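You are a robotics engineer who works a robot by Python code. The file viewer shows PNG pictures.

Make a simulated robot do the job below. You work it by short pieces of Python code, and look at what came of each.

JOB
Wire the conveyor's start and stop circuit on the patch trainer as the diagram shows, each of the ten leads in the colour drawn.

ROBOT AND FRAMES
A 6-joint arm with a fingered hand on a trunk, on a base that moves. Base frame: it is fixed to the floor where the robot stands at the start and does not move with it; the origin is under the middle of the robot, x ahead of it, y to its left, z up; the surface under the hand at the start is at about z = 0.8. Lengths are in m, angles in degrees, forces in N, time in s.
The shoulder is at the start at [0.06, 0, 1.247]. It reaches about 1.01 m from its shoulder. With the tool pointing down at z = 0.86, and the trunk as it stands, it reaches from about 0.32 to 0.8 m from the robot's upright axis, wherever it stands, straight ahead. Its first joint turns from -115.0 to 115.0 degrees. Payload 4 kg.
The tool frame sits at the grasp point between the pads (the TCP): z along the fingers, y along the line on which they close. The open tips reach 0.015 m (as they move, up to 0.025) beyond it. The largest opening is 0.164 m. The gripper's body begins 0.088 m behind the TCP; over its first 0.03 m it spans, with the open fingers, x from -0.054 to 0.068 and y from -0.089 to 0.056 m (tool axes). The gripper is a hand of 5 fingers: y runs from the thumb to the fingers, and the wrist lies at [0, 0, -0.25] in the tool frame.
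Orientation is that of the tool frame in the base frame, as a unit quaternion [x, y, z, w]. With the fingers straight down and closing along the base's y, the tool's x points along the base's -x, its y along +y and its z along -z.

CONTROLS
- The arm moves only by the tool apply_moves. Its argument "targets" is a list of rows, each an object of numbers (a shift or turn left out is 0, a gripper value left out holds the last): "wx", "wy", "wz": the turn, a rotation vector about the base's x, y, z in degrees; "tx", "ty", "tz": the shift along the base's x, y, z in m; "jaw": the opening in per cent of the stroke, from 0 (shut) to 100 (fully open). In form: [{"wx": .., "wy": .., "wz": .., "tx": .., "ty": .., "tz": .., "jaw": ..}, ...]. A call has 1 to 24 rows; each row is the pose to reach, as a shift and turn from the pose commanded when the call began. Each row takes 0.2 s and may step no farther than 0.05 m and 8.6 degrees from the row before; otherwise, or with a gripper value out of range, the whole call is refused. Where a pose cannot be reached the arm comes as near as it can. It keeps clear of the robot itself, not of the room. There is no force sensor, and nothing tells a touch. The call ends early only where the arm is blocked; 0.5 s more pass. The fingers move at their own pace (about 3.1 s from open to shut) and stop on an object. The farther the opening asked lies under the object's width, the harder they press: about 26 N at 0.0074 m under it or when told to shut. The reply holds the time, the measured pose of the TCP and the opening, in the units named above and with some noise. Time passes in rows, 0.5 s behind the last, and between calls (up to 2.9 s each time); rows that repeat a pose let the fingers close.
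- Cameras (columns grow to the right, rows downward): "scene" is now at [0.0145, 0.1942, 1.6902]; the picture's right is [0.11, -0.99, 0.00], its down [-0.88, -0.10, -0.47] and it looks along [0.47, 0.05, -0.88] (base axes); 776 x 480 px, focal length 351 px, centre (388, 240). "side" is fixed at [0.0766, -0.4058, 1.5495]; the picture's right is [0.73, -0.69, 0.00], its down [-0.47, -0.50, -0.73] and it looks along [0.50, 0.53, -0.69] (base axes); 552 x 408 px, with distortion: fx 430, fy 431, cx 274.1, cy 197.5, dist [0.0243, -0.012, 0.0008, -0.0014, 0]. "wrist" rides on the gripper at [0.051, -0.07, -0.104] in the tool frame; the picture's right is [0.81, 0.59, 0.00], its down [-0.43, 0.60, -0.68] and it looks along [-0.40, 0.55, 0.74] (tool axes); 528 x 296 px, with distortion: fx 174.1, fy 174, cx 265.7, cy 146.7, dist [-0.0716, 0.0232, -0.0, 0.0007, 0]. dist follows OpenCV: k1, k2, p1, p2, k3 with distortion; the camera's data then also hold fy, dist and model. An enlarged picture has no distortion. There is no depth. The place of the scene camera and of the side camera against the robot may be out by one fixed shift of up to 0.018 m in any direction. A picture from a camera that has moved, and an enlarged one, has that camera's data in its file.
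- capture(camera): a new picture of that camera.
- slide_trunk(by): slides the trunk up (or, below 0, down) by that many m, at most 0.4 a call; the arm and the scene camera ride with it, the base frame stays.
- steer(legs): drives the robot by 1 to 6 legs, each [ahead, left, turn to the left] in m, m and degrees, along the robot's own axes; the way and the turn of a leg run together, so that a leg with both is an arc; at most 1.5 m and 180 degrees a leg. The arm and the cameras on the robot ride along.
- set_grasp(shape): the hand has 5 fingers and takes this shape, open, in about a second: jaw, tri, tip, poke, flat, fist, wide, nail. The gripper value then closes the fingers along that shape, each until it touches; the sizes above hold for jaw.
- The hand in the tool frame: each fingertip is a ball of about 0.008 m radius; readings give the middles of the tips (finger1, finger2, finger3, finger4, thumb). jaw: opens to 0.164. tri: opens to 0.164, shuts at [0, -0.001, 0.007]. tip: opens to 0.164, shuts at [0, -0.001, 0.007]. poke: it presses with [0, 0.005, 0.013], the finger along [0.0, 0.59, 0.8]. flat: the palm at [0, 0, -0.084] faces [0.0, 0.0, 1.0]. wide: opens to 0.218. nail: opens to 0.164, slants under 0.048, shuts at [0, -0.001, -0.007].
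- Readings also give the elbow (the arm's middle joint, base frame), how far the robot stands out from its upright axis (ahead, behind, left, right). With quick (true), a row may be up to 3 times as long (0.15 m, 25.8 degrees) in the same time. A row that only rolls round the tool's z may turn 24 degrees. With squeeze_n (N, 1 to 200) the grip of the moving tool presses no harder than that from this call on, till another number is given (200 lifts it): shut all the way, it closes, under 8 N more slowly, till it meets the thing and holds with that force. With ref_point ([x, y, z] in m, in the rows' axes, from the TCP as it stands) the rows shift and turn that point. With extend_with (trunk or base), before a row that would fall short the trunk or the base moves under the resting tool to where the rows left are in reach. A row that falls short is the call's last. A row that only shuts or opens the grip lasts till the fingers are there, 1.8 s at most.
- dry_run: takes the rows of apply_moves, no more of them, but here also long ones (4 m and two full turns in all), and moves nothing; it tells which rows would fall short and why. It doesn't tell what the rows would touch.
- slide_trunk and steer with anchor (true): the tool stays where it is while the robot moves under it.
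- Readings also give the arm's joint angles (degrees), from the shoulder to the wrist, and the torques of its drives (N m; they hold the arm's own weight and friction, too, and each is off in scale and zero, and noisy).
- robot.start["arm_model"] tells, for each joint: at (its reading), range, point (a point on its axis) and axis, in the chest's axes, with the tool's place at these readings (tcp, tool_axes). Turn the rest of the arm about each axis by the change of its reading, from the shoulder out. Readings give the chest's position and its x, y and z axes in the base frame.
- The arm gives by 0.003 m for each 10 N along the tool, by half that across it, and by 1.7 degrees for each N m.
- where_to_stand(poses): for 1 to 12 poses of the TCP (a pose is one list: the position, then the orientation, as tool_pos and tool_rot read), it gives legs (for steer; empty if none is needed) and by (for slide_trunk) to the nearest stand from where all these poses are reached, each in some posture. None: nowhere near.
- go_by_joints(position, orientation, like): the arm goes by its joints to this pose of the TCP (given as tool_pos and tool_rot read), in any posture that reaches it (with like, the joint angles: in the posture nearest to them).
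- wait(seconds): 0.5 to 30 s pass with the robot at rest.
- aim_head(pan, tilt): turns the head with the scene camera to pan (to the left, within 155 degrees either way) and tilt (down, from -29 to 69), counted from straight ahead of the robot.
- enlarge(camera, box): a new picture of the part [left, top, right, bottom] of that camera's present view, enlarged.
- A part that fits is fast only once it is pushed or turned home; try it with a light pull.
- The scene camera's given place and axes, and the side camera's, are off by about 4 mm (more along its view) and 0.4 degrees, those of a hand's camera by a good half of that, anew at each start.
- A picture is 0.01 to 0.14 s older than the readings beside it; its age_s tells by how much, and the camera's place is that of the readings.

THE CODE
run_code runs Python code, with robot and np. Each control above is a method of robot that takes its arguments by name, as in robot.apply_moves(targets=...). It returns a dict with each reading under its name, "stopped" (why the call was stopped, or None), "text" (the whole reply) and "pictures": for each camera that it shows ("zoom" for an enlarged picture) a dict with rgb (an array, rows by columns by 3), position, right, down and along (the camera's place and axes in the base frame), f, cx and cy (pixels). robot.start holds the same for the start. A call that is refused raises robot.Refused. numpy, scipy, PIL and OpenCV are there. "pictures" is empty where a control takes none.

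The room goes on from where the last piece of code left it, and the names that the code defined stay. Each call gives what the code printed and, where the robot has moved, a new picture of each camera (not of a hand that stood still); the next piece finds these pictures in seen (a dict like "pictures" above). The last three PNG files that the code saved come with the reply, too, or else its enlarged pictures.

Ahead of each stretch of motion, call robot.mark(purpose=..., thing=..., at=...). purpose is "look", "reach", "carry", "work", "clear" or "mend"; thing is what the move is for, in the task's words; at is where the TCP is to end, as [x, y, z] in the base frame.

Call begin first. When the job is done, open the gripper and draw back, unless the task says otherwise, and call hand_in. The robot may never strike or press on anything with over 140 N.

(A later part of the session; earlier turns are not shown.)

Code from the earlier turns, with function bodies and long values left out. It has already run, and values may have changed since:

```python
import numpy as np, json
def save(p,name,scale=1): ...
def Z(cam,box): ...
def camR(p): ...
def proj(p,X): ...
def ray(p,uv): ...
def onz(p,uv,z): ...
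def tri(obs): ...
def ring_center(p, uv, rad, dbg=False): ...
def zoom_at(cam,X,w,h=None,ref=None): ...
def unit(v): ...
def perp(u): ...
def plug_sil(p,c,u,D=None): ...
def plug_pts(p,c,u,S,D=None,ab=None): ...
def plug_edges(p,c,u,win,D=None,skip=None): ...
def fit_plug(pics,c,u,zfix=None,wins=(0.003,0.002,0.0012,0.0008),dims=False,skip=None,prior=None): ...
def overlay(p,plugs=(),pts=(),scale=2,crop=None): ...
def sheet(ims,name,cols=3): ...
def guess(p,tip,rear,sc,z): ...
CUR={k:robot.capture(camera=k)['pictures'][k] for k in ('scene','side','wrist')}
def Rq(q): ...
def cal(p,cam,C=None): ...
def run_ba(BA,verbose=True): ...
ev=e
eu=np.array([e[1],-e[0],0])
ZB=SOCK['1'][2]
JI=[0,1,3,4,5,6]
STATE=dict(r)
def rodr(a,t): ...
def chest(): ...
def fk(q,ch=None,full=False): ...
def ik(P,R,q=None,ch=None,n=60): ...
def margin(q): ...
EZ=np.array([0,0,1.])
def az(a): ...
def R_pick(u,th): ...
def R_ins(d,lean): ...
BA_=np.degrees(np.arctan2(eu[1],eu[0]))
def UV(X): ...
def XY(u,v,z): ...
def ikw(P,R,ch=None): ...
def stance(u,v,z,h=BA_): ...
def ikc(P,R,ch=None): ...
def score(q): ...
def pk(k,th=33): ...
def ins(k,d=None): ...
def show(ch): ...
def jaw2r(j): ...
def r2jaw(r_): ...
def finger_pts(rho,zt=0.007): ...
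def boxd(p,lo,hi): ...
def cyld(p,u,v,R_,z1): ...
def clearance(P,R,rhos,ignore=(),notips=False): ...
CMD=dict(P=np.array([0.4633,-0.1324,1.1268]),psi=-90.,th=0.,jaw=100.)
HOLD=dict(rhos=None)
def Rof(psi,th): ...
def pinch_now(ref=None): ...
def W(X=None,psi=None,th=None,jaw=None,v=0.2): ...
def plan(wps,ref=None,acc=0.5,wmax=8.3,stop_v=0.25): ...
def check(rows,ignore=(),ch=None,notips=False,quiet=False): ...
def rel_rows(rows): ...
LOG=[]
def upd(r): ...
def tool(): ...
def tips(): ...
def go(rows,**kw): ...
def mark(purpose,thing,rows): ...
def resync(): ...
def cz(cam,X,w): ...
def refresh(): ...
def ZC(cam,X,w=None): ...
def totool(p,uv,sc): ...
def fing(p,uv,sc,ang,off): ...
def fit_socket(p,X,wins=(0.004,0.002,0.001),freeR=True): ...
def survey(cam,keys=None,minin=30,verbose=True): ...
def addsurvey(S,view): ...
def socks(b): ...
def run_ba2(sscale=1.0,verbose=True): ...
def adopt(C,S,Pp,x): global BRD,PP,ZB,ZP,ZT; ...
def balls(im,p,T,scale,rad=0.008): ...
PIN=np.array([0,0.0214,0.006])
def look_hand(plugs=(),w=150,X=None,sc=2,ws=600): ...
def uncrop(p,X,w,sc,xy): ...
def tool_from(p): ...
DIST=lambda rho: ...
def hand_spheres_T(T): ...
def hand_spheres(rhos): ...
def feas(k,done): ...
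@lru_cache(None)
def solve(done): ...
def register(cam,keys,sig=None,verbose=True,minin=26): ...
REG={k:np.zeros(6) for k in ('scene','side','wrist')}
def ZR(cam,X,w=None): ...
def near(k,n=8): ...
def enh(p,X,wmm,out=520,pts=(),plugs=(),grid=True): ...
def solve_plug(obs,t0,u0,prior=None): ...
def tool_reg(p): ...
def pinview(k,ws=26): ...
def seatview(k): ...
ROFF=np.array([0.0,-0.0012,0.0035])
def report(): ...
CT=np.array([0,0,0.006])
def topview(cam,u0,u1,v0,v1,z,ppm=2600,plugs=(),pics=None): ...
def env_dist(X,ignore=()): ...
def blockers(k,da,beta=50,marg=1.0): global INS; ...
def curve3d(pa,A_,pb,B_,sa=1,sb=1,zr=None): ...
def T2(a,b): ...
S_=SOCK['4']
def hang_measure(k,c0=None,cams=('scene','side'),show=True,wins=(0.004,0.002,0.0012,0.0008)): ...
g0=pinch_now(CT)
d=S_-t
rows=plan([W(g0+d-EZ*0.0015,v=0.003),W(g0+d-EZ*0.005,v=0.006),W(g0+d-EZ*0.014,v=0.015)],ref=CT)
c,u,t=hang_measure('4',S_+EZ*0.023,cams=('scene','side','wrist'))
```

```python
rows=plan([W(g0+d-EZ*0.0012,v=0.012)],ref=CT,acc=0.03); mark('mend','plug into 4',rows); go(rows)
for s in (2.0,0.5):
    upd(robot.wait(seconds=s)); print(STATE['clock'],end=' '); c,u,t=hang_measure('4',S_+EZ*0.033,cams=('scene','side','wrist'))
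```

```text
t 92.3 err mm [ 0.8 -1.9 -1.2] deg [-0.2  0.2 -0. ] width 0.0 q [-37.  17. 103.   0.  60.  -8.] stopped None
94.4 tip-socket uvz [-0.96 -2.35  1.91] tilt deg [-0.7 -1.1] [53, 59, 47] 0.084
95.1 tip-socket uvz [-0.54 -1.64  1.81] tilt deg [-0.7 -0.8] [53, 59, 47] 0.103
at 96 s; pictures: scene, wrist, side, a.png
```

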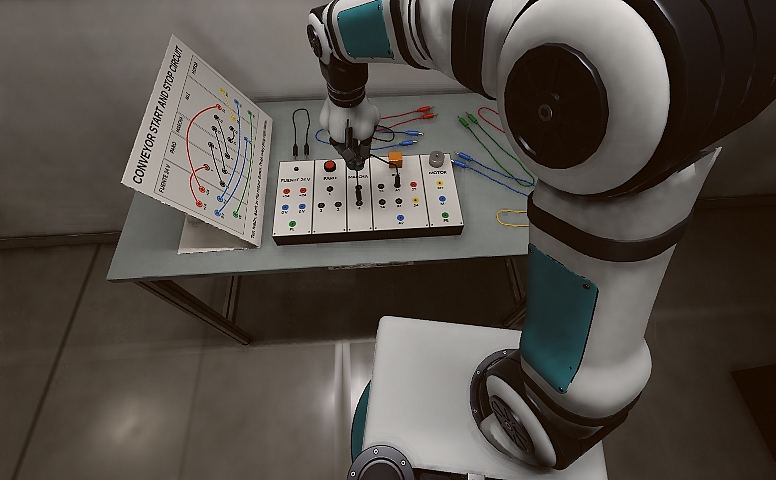

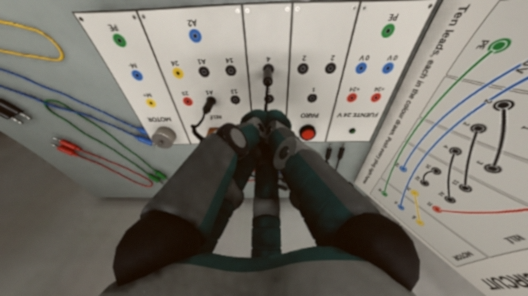

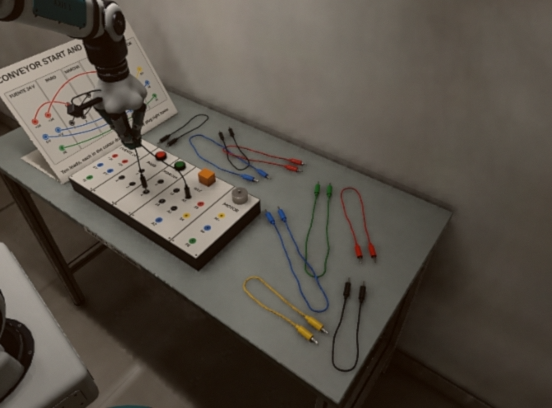

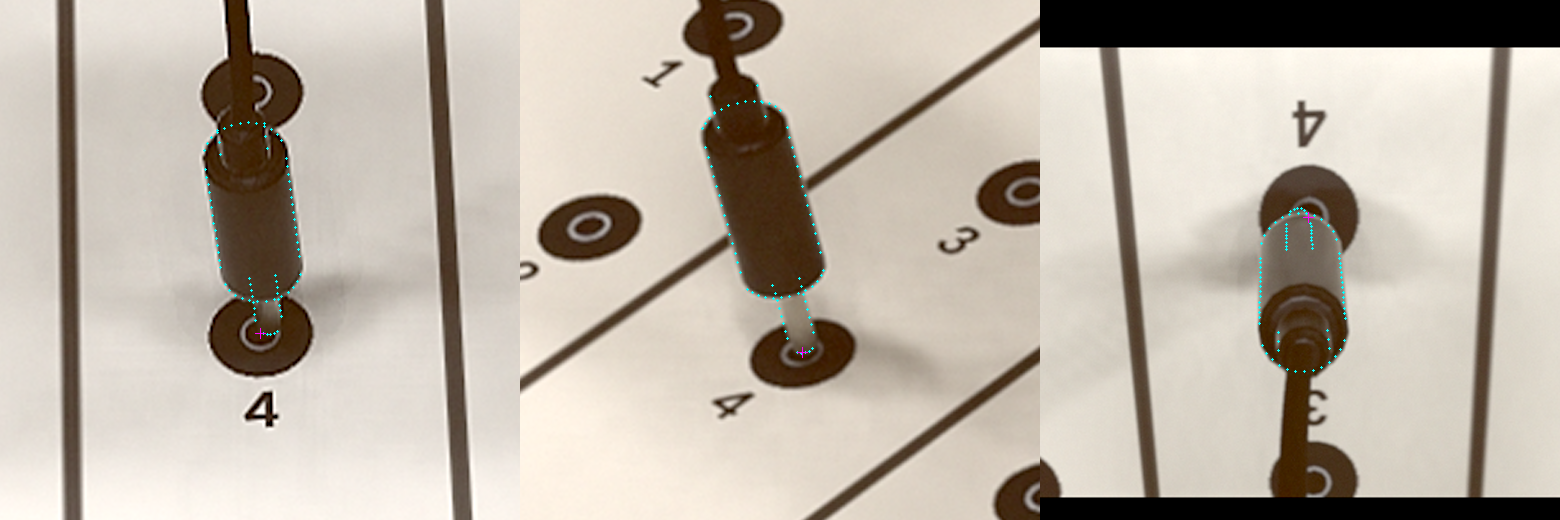

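```python
for l in LOG[-11:]: print(l['clock'],np.round(UV(np.array(l['tool_pos'])-ROFF-S_)*1e3,1),l['joint angles'],l['chest position'],l['chest axes'][2],l['joint torques'][0])
def true_tool():
    z=cal(cal(CUR['wrist'],'wrist'),'wrist',REG); return tool_reg(z)
P,R=true_tool(); print('registered',np.round(UV(P-S_)*1e3,2),'cmd',np.round(UV(CMD['P']-S_)*1e3,2),REG)
for s in (0.5,0.5):
    upd(robot.wait(seconds=s)); print(STATE['clock'],end=' '); c,u,t=hang_measure('4',c,cams=('scene','side','wrist'),show=False,wins=(0.002,0.0012,0.0008)); print('   registered',np.round(UV(true_tool()[0]-S_)*1e3,2),'reading',np.round(UV(tool()[0]-ROFF-S_)*1e3,1))
```

```text
76.4 [  78.1 -116.9  184.1] [-21.9, 20.5, 0.0, 93.9, 0.1, 65.5, 17.3] [-0.0988, 0.0576, 1.097] [0.0014, 0.0015, 1.0] 0.76
79.6 [ -0.3  -0.6 167.9] [-36.7, 16.1, 0.0, 102.6, 0.0, 61.3, -8.2] [-0.0993, 0.0577, 1.0988] [0.001, 0.0018, 1.0] 1.01
83.0 [  0.4  -1.2 157.7] [-36.5, 16.8, 0.0, 103.4, 0.0, 60.0, -8.5] [-0.0993, 0.0577, 1.0988] [0.001, 0.0019, 1.0] -0.51
84.5 [  0.5  -1.1 157.7] [-36.5, 16.8, 0.0, 103.3, 0.0, 59.9, -8.5] [-0.0993, 0.0577, 1.0988] [0.001, 0.0019, 1.0] 0.23
85.1 [  0.5  -1.1 157.7] [-36.5, 16.8, 0.0, 103.3, 0.0, 59.9, -8.5] [-0.0993, 0.0577, 1.0988] [0.001, 0.0019, 1.0] 0.32
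85.6 [  0.5  -1.1 157.7] [-36.5, 16.8, 0.0, 103.3, 0.0, 59.9, -8.5] [-0.0993, 0.0577, 1.0988] [0.001, 0.0019, 1.0] 0.33
86.4 [  0.5  -1.1 157.7] [-36.5, 16.8, 0.0, 103.3, 0.0, 59.9, -8.5] [-0.0993, 0.0577, 1.0988] [0.001, 0.0019, 1.0] 0.28
88.6 [ -0.1   0.2 144.3] [-36.7, 17.7, 0.0, 104.2, 0.0, 58.2, -8.3] [-0.0992, 0.0578, 1.0988] [0.0011, 0.0019, 1.0] 0.58
92.3 [  0.4  -2.3 157. ] [-36.6, 16.9, 0.0, 103.3, 0.0, 59.8, -8.3] [-0.0993, 0.0577, 1.0988] [0.001, 0.0018, 1.0] 0.76
94.4 [  0.5  -2.4 157. ] [-36.6, 16.9, 0.0, 103.3, 0.0, 59.8, -8.4] [-0.0993, 0.0577, 1.0988] [0.001, 0.0019, 1.0] 0.44
95.1 [  0.5  -2.4 157. ] [-36.6, 16.9, 0.0, 103.3, 0.0, 59.8, -8.4] [-0.0993, 0.0577, 1.0988] [0.001, 0.0019, 1.0] 0.52
registered [ -1.04  -1.71 157.58] cmd [ -0.07  -0.3  158.23] {'scene': array([-0.1314, -0.1125, -0.0098, -0.0078,  0.0052,  0.0079]), 'side': array([ 0.0135, -0.0405,  0.0575,  0.0006,  0.0018,  0.0078]), 'wrist': array([ 0.4307, -2.0798,  0.1765, -0.0741, -0.0264, -0.0596])}
96.2 tip-socket uvz [-0.53 -1.68  1.95] tilt deg [-0.6 -0.8] [53, 59, 47] 0.088
   registered [ -1.03  -1.71 157.59] reading [  0.5  -2.4 157. ]
96.7 tip-socket uvz [-0.42 -1.55  1.97] tilt deg [-0.4 -0.6] [53, 58, 47] 0.093
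   registered [ -1.13  -1.57 157.53] reading [  0.5  -2.4 157. ]
at 97 s; pictures: scene, wrist, side, 535_zoom.png, 536_zoom.png, 537_zoom.png
```

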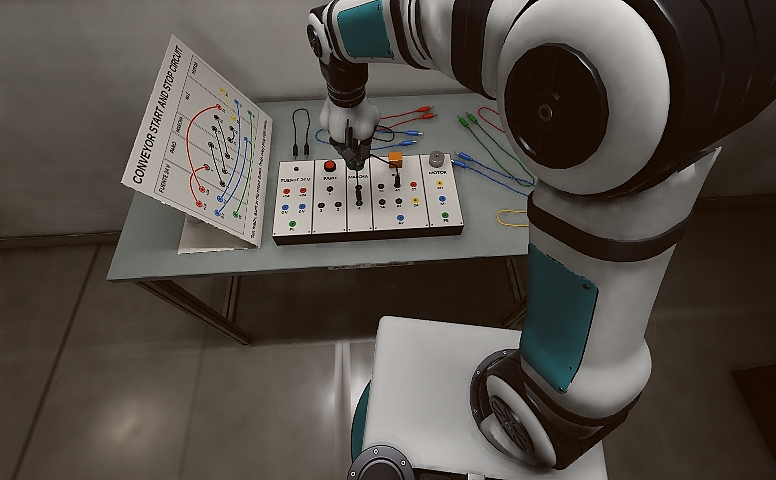

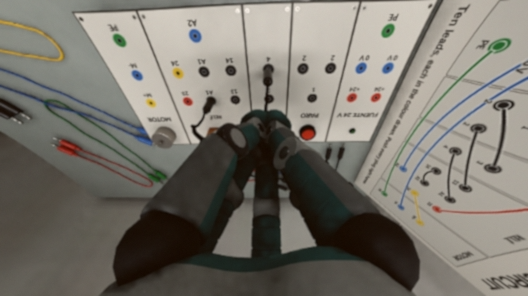

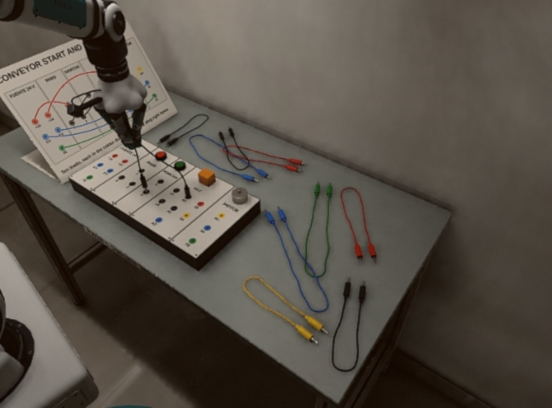

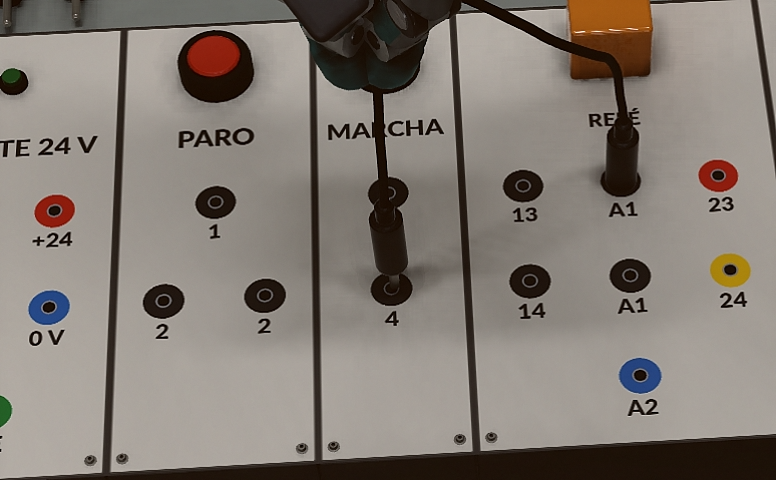

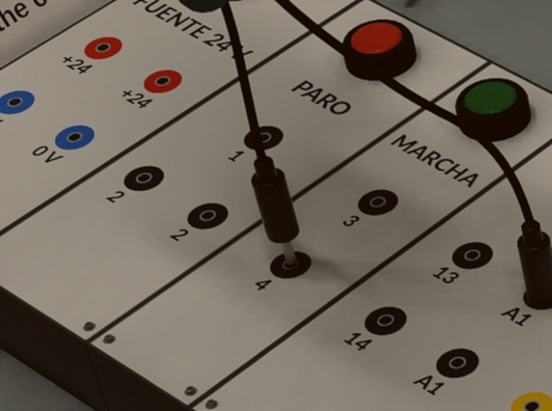

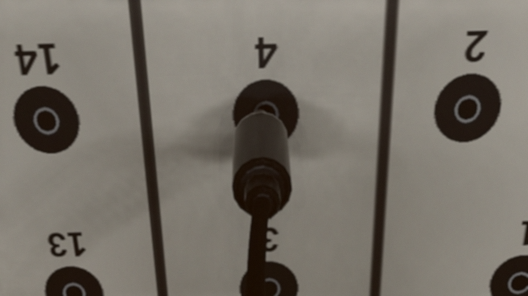

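```python
d=S_-t; d[2]=-0.0007
rows=plan([W(pinch_now(CT)+d,v=0.003)],ref=CT); go(rows+[rows[-1]]*3)
c,u,t=hang_measure('4',c+d,cams=('scene','side','wrist'),wins=(0.002,0.0012,0.0008)); print('   registered',np.round(UV(true_tool()[0]-S_)*1e3,2),'cmd',np.round(UV(CMD['P']-S_)*1e3,2))
if np.linalg.norm((t-S_)[:2])<0.0008:
    rows=plan([W(pinch_now(CT)-EZ*0.0055,v=0.008)],ref=CT); mark('work','plug into 4',rows); go(rows)
    c,u,t=hang_measure('4',c-EZ*0.005,cams=('scene','side','wrist')); print('   registered',np.round(UV(true_tool()[0]-S_)*1e3,2),'cmd',np.round(UV(CMD['P']-S_)*1e3,2))
```

```text
t 98.0 err mm [ 0.4  0.3 -0.5] deg [-0.1  0.1 -0. ] width 0.0 q [-37.  17. 103.   0.  60.  -8.] stopped None
tip-socket uvz [0.04 0.1  1.57] tilt deg [-0.3 -0.4] [53, 59, 47] 0.089
   registered [ -0.84  -0.35 157.33] cmd [  0.35   1.25 157.53]
t 99.4 err mm [-0.1 -1.5 -0.2] deg [-0.2  0.2 -0. ] width 0.0 q [-37.  18. 104.   0.  59.  -8.] stopped None
tip-socket uvz [-0.32 -0.13 -2.57] tilt deg [ 0.1 -7.8] [53, 63, 47] 0.097
   registered [ -0.83   0.02 151.81] cmd [  0.35   1.25 152.03]
at 99 s; pictures: scene, wrist, side, a.png
```

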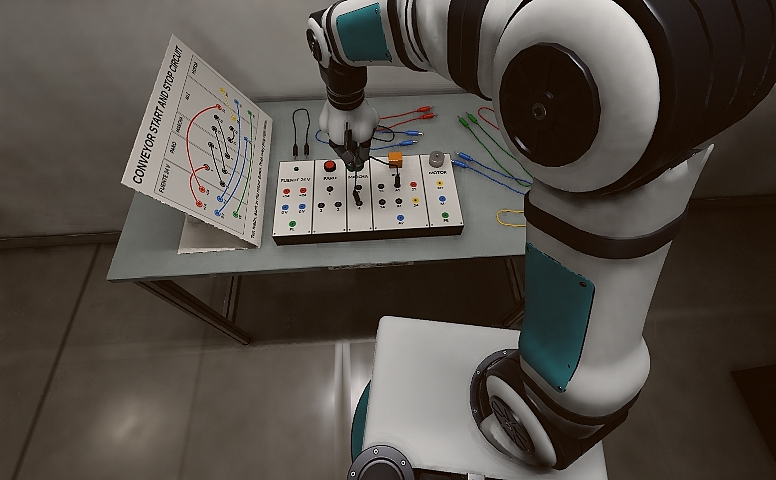

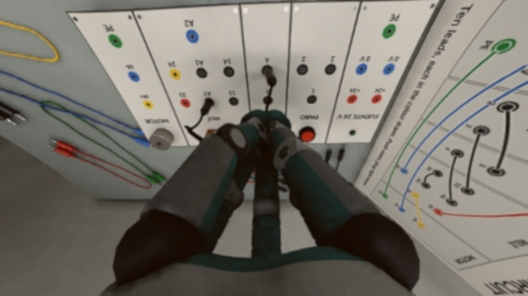

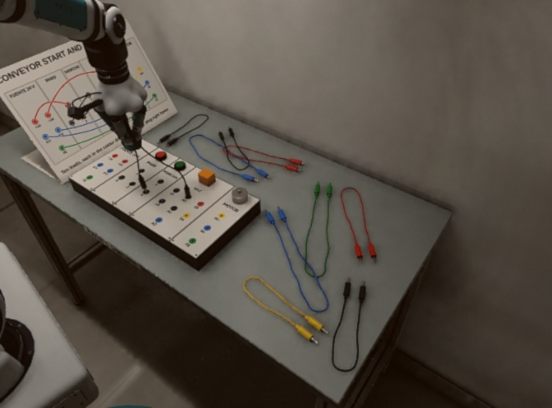

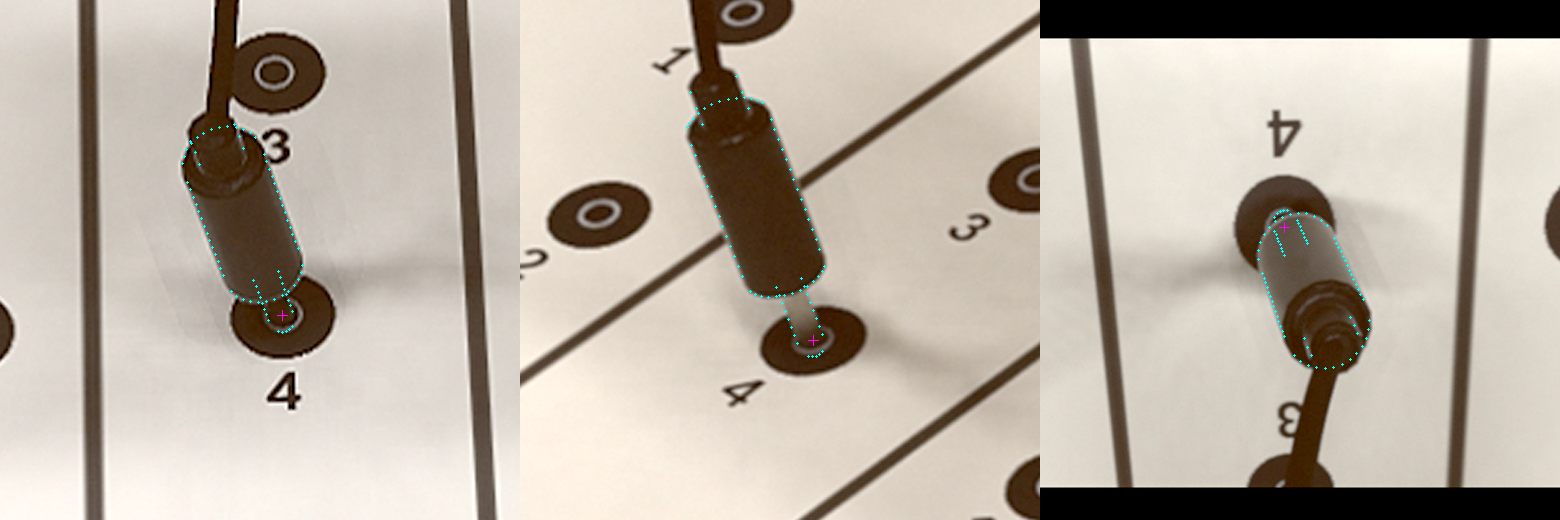

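```python
T0=XY(0.455,0.280,ZB); e=eu*-0.82+ev*0.57
rows=plan([W(S_+EZ*0.159,v=0.05),W(T0+EZ*0.155,psi=-120,v=0.05),W(T0+e*0.018+EZ*0.146,psi=-108,v=0.04),W(T0+e*0.05+EZ*0.124,psi=-92,v=0.05),W(T0+e*0.072+EZ*0.095,psi=-80,v=0.05),W(T0+e*0.088+EZ*0.07,psi=-72,v=0.05)],ref=CT,acc=0.1)
if check(rows):
    mark('mend','first black lead, plug laid on the panel',rows); go(rows)
    rows=plan([W(pinch_now(CT)+EZ*0.002,jaw=24,v=0.02),W(pinch_now(CT)+EZ*0.045,psi=-60,jaw=28,v=0.08)],ref=CT); go(rows,squeeze_n=200); tips()
HOLD['rhos']=None
refresh(); Xc=XY(0.43,0.29,ZB+0.02); cS=ZR('scene',Xc); cD=ZR('side',Xc,110); overlay(cS,scale=1.5).save('a.png'); overlay(cD,scale=2).save('b.png')
```

```text
19 rows; joints [-43.  17.  99.   0.  48. -65.] [-34.  22. 111.   0.  61.  -8.] jump 5 OK | nearest [(55.4, 'board', 'f1tip', 18), (100.4, 'table', 'f1tip', 18), (127.0, 'plug A1t', 'f4tip', 5)]
t 103.7 err mm [-0.4  0.3 -0.9] deg [-0.3  0.2  0.2] width 0.0 q [-43.  21. 111.   0.  48. -65.] stopped None
t 106.8 err mm [ 0.4 -1.7 -1.1] deg [-0.2 -0.2  0. ] width 0.0455 q [-43.  17. 109.  -0.  54. -77.] stopped None
tips mm [[29.7, -9.0, 6.1], [18.1, 25.3, 6.0], [-18.0, 24.8, 8.2], [-29.0, -8.4, 6.0], [0.1, -31.1, 7.2]]
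at 107 s; pictures: scene, wrist, side, a.png, b.png
```

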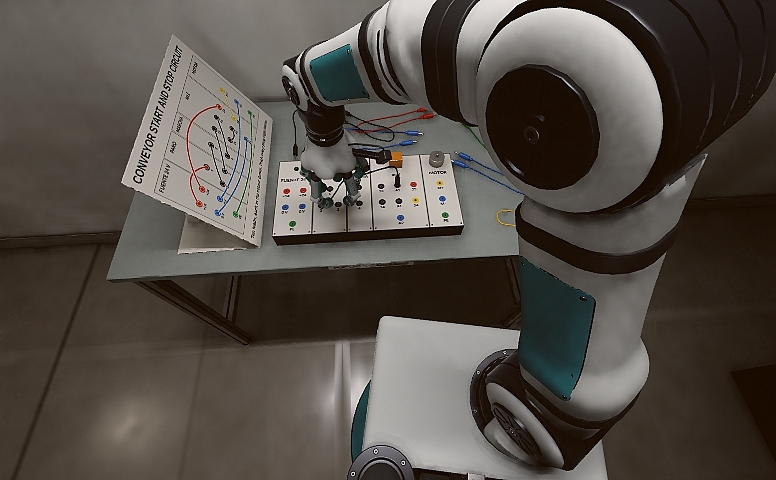

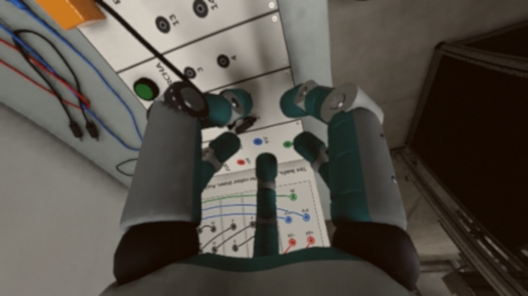

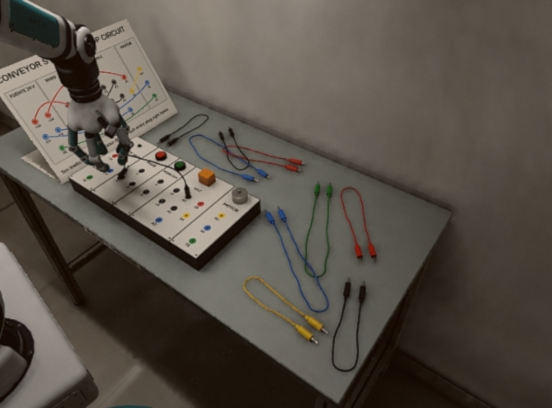

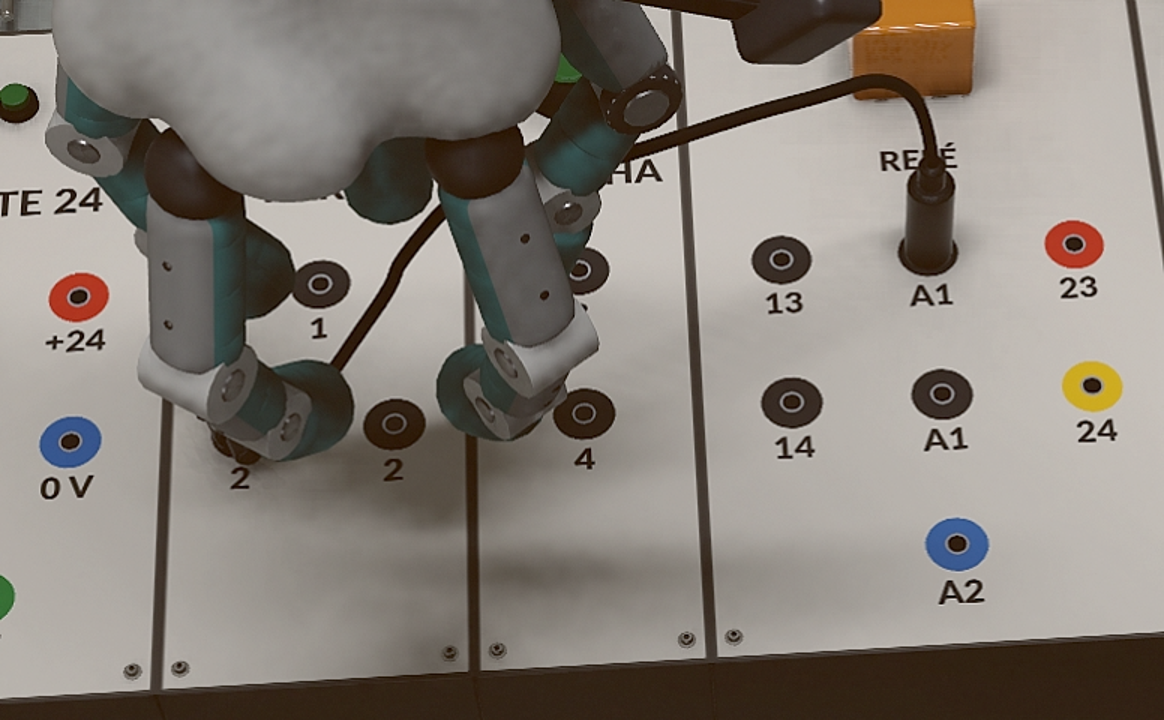

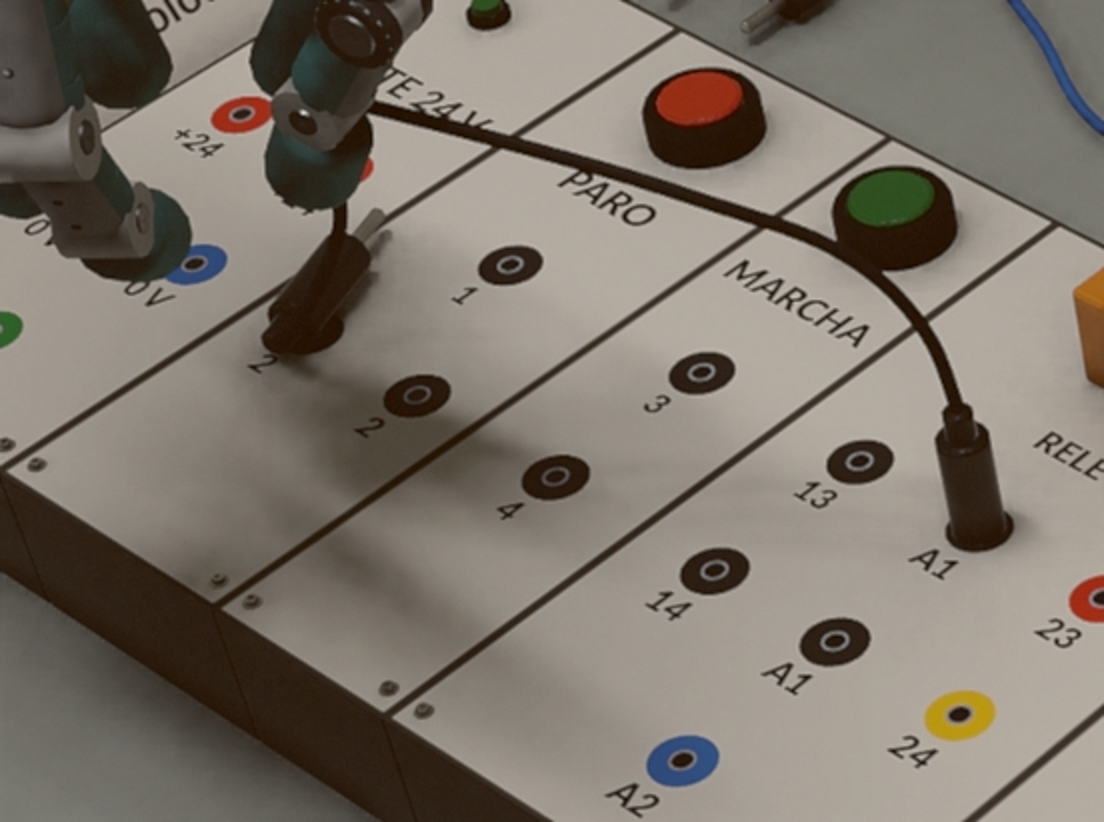

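```python
refresh(); Xc=XY(0.44,0.39,ZB+0.006); cS=ZR('scene',Xc); cD=ZR('side',Xc,92); cW=ZC('wrist',Xc,110)
sheet([enh(p,Xc,150,out=600)[0] for p in (cS,cD,cW)],'a.png'); topview('side',0.33,0.6,0.15,0.52,ZB+0.006).save('b.png')
```

```text
at 107 s; pictures: a.png, b.png
```

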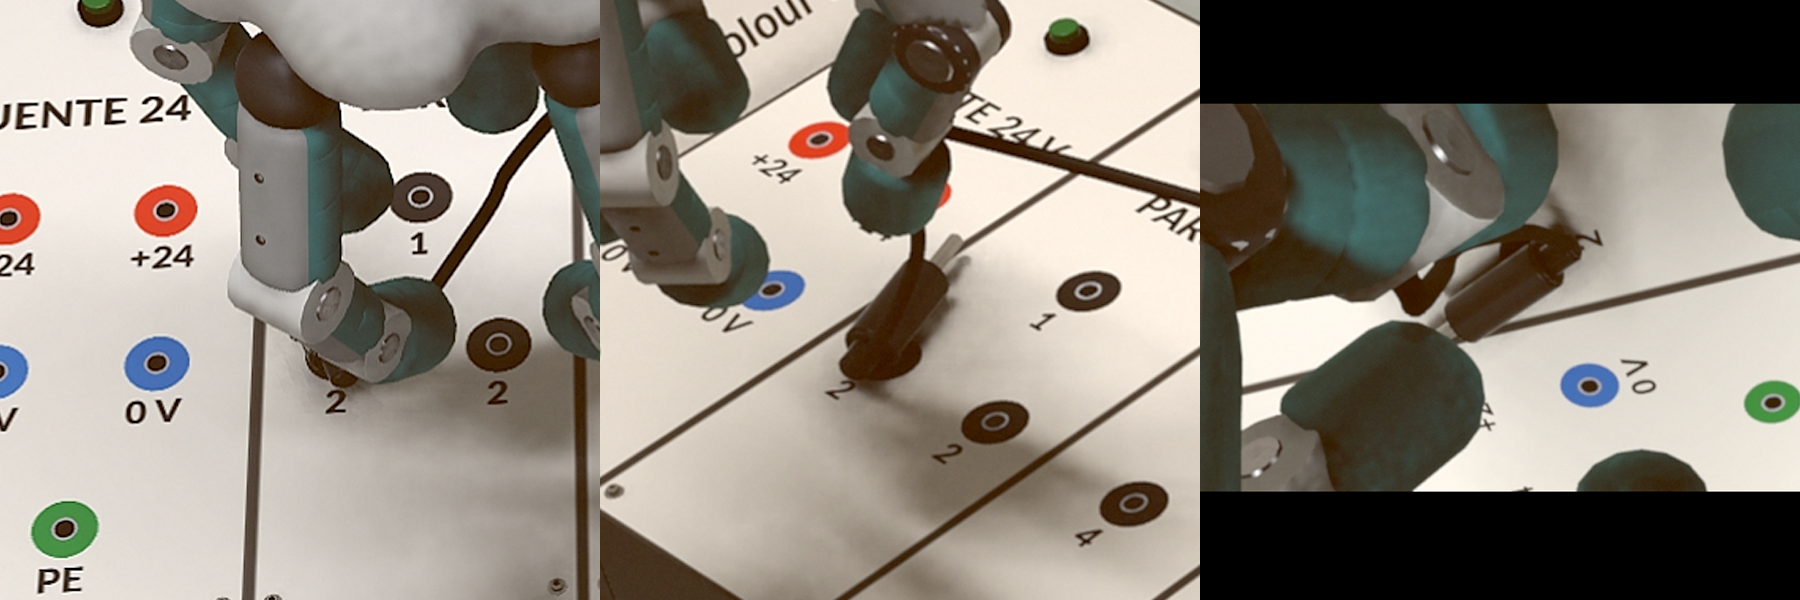

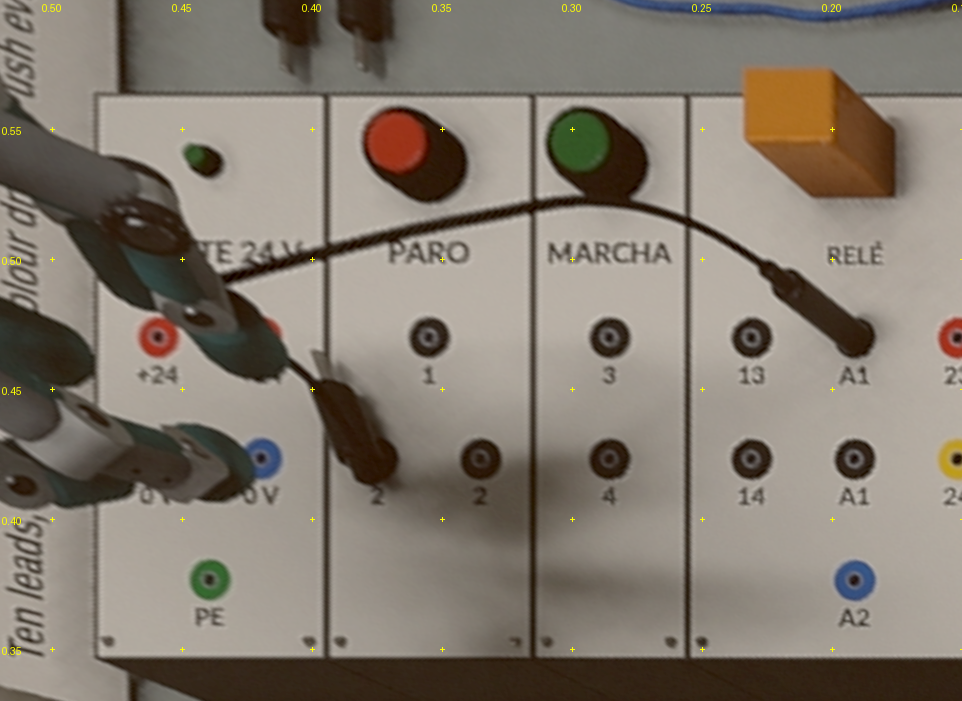

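```python
register('wrist',near('2L',12),verbose=True)
Xc=XY(0.42,0.378,ZB+0.02); cD=ZR('side',Xc,92); cW=ZR('wrist',Xc,88); cS=ZR('scene',Xc)
c,u,info=fit_plug([cD,cW],XY(0.435,0.386,ZB+0.006),az(BA_+24),zfix=ZB+0.006); print(UV(c),np.degrees(np.arctan2(u[1],u[0]))-BA_,info['med']); e=c-u*(0.0145+0.008); print('joint',UV(e))
A=[enh(p,Xc,70,out=600,plugs=[(c,u)],pts=[e+EZ*h for h in (0,0.01,0.02,0.03,0.04)]) for p in (cD,cW,cS)]; sheet([a[0] for a in A],'a.png')
```

```text
wrist 0R(1.6,2.0|8.0,48) PEL(1.6,2.0|7.9,46) 4(1.8,1.7|8.1,48) 24L(1.6,1.9|7.8,48) 3(1.9,1.8|8.0,40) 14(1.9,1.7|8.1,39) 13(2.0,1.7|8.0,48)
 -> [ 1.74 -1.93 -0.89  0.07  0.07 -0.  ] rms 0.45
[0.4364 0.3866 0.8485] 21.541595966558344 0.144
joint [0.4155 0.3783 0.8485]
at 107 s; pictures: a.png
```

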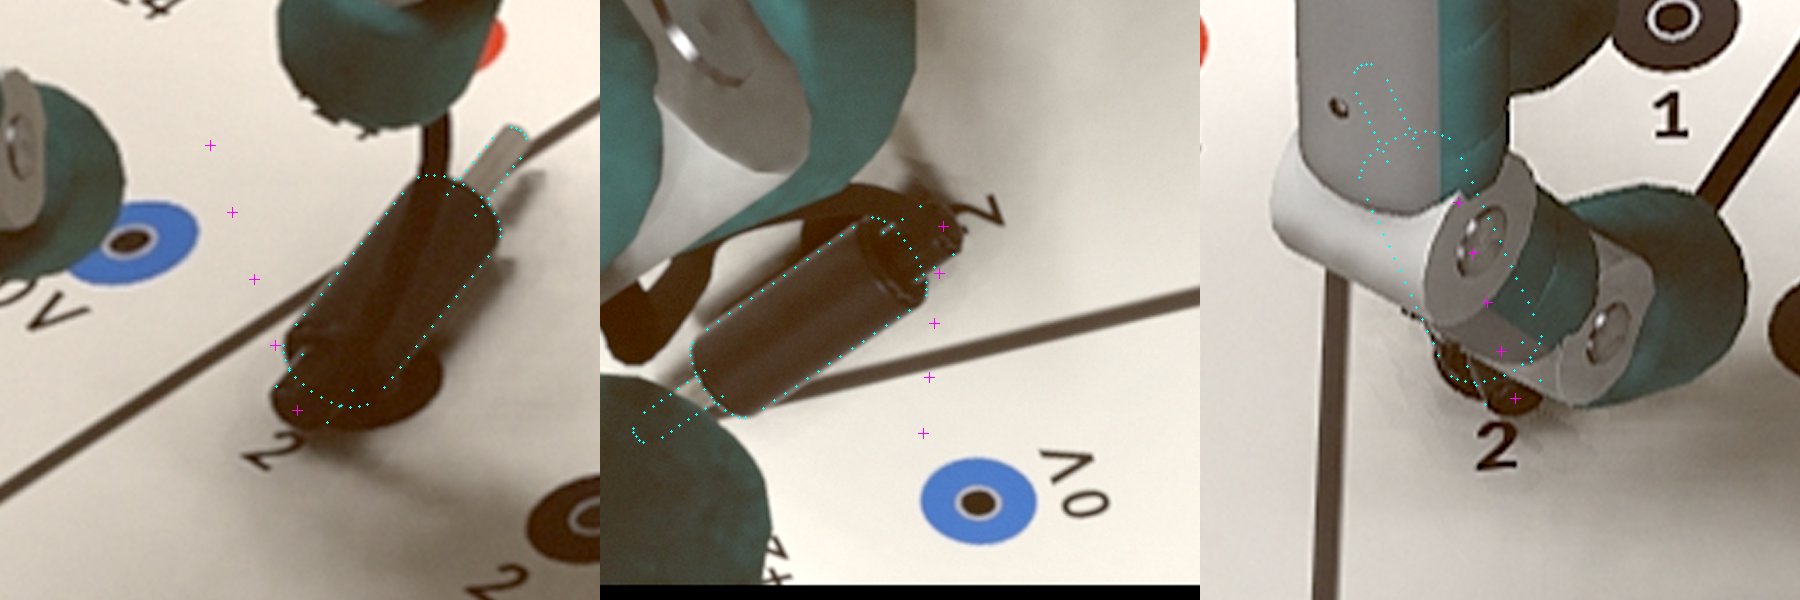

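```python
a=[A[0][1](x) for x in ((330,378),(360,340),(385,300),(405,262),(422,222),(433,180),(436,135))]; b=[A[1][1](x) for x in ((335,215),(300,200),(255,197),(190,212),(130,238),(92,265),(68,315),(35,348),(15,300))]
for o in curve3d(cD,a,cW,b): print(o)
cS2=ZR('scene',XY(0.45,0.29,ZB+0.06)); cD2=ZR('side',XY(0.45,0.29,ZB+0.06),110); cW2=ZR('wrist',XY(0.45,0.29,ZB+0.06),200)
overlay(cS2,scale=1.5).save('a.png'); overlay(cD2,scale=2).save('b.png')
```

```text
[[415, 368, 16]]
[[417, 362, 24]]
[[418, 356, 32]]
[[420, 353, 38]]
[[421, 349, 45]]
[[423, 346, 52]]
[[422, 342, 61]]
at 107 s; pictures: a.png, b.png
```

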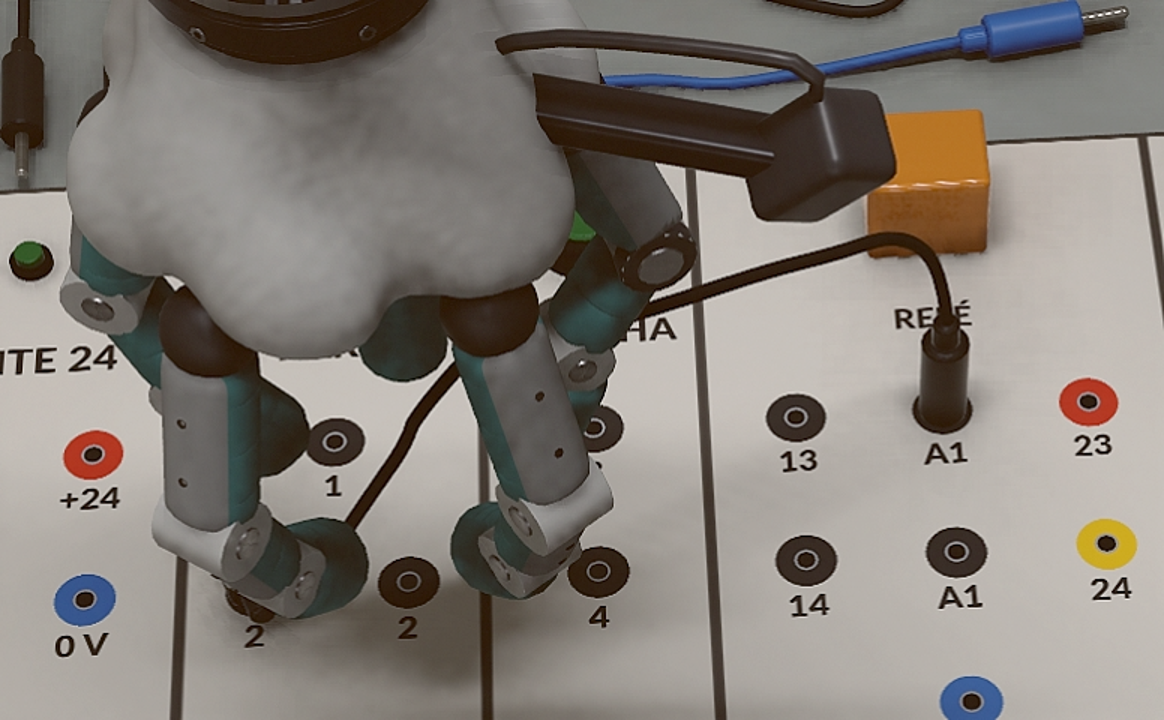

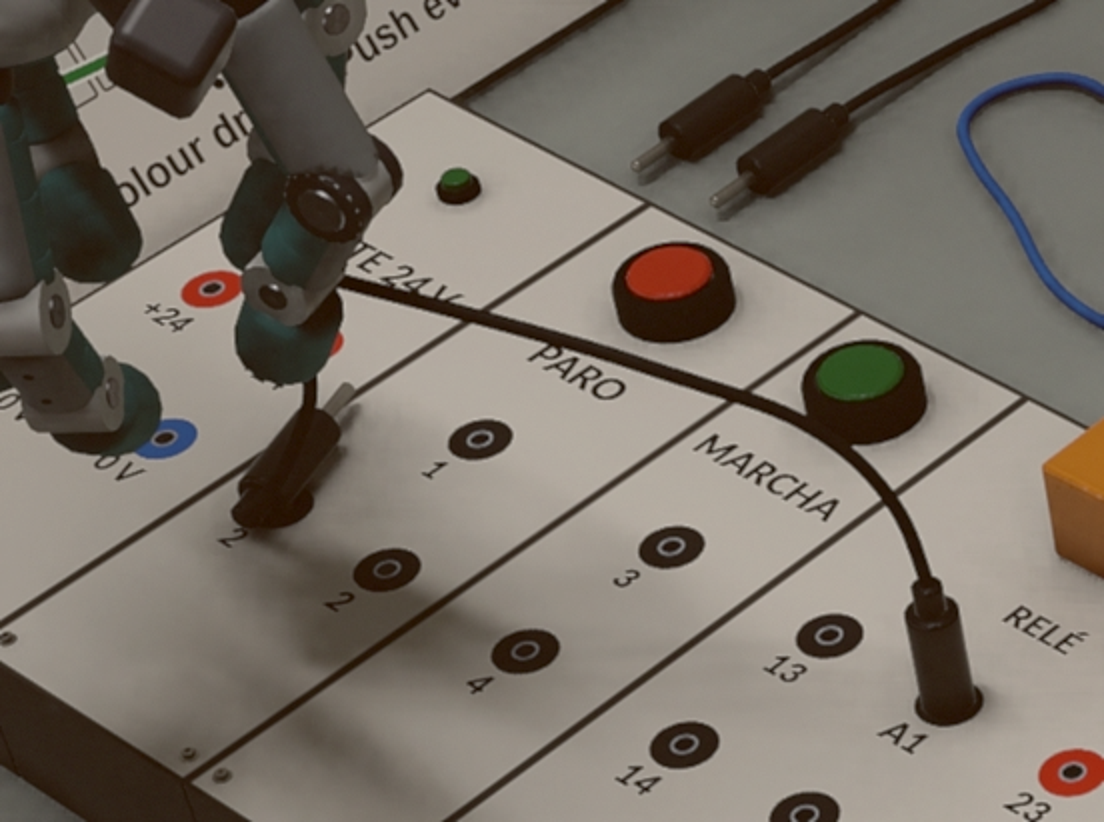

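```python
G0=XY(0.416,0.365,ZB+0.0225)
rows=plan([W(XY(0.405,0.355,ZB+0.125),psi=-85,jaw=29,v=0.08),W(G0+EZ*0.095,psi=-99,v=0.08),W(G0+EZ*0.02,jaw=26,v=0.08),W(G0,jaw=20,v=0.04)],ref=CT)
if check(rows):
    mark('reach','first black lead, cable at its plug',rows); go(rows); tips()
refresh(); cD=ZR('side',G0,92); cW=ZC('wrist',G0,130); cS=ZR('scene',G0)
sheet([enh(p,G0,110,out=600,pts=[G0],plugs=[(c,u)])[0] for p in (cD,cW,cS)],'a.png')
```

```text
13 rows; joints [-44.  19.  99.   0.  46. -69.] [-44.  32. 107.   0.  57. -37.] jump 8 OK | nearest [(13.2, 'board', 'f1tip', 12), (58.2, 'table', 'f1tip', 12), (74.6, 'PARO', 'f4', 12)]
t 110.1 err mm [-0.2 -1.4 -1. ] deg [-0.4  0.2  0.1] width 0.0315 q [-44.  32. 102.  -0.  46. -36.] stopped None
tips mm [[20.6, -7.3, 4.8], [11.9, 16.9, 5.3], [-12.6, 16.7, 5.8], [-18.8, -6.2, 4.6], [0.2, -21.4, 4.5]]
at 110 s; pictures: scene, wrist, side, a.png
```

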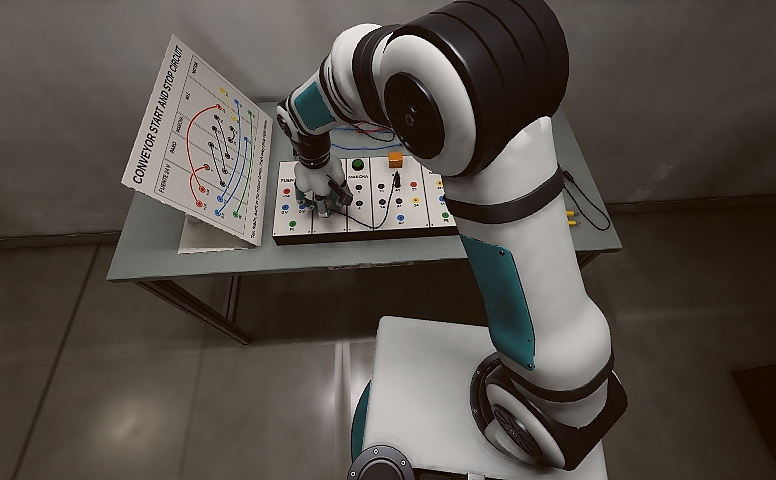

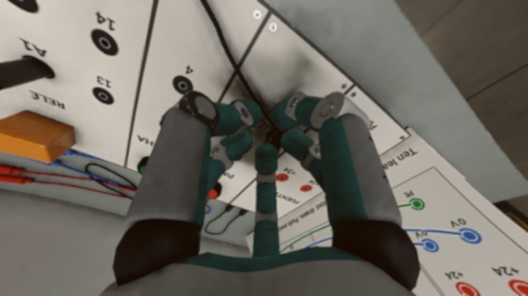

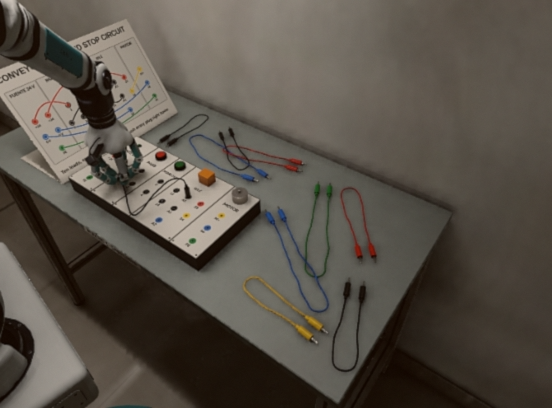

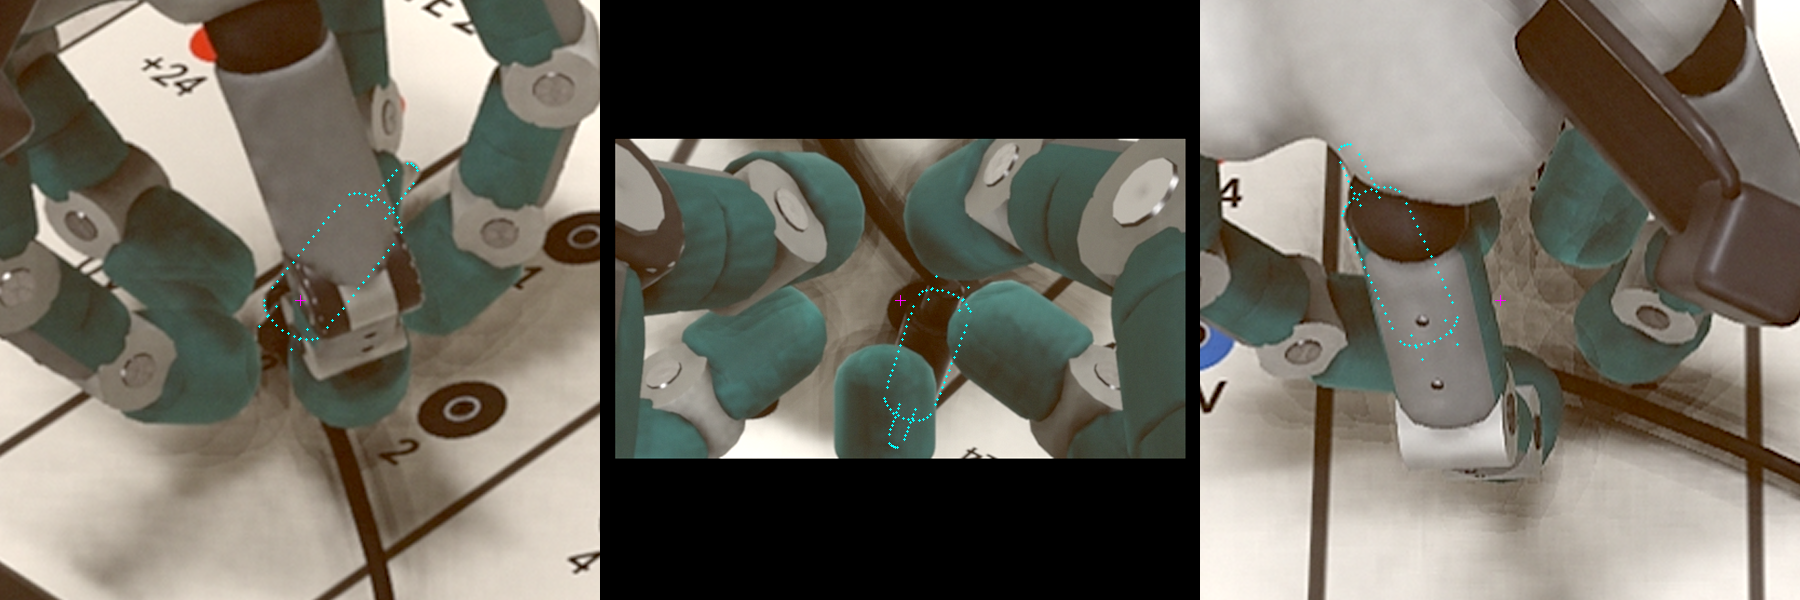

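```python
rows=plan([W(G0+EZ*0.055,jaw=28,v=0.08)],ref=CT); mark('mend','first black lead',rows); go(rows)
refresh(); cD=ZR('side',G0,110); cW=ZC('wrist',G0,160); cS=ZR('scene',G0)
sheet([enh(p,G0-ev*0.03,200,out=600,plugs=[(c,u)])[0] for p in (cD,cW,cS)],'a.png')
g=c-u*0.0085
for z in (1.097,1.0,0.92):
    ch=(np.array([-0.0993,0.0577,z]),np.eye(3))
    print(z,[np.round(ikc(g-R_pick(u,th)@PIN,R_pick(u,th),ch)[JI]).astype(int).tolist() for th in (0,20,36,45)])
```

```text
t 111.3 err mm [ 0.5 -0.2 -1.4] deg [-0.3  0.1  0.1] width 0.0463 q [-44.  27. 101.  -0.  52. -36.] stopped None
1.097 [[-45, 39, 93, 0, 48, -167], [-47, 30, 111, -15, 20, -152], [-49, 26, 123, -112, 11, -53], [-51, 27, 128, -143, 23, -21]]
1.0 [[-45, 31, 91, 0, 58, -167], [-47, 20, 109, -10, 32, -157], [-49, 14, 122, -49, 14, -118], [-51, 13, 129, -109, 14, -57]]
0.92 [[-45, 26, 86, 0, 68, -167], [-47, 13, 105, -8, 42, -160], [-49, 6, 119, -27, 23, -140], [-51, 4, 126, -61, 15, -106]]
at 111 s; pictures: scene, wrist, side, a.png
```

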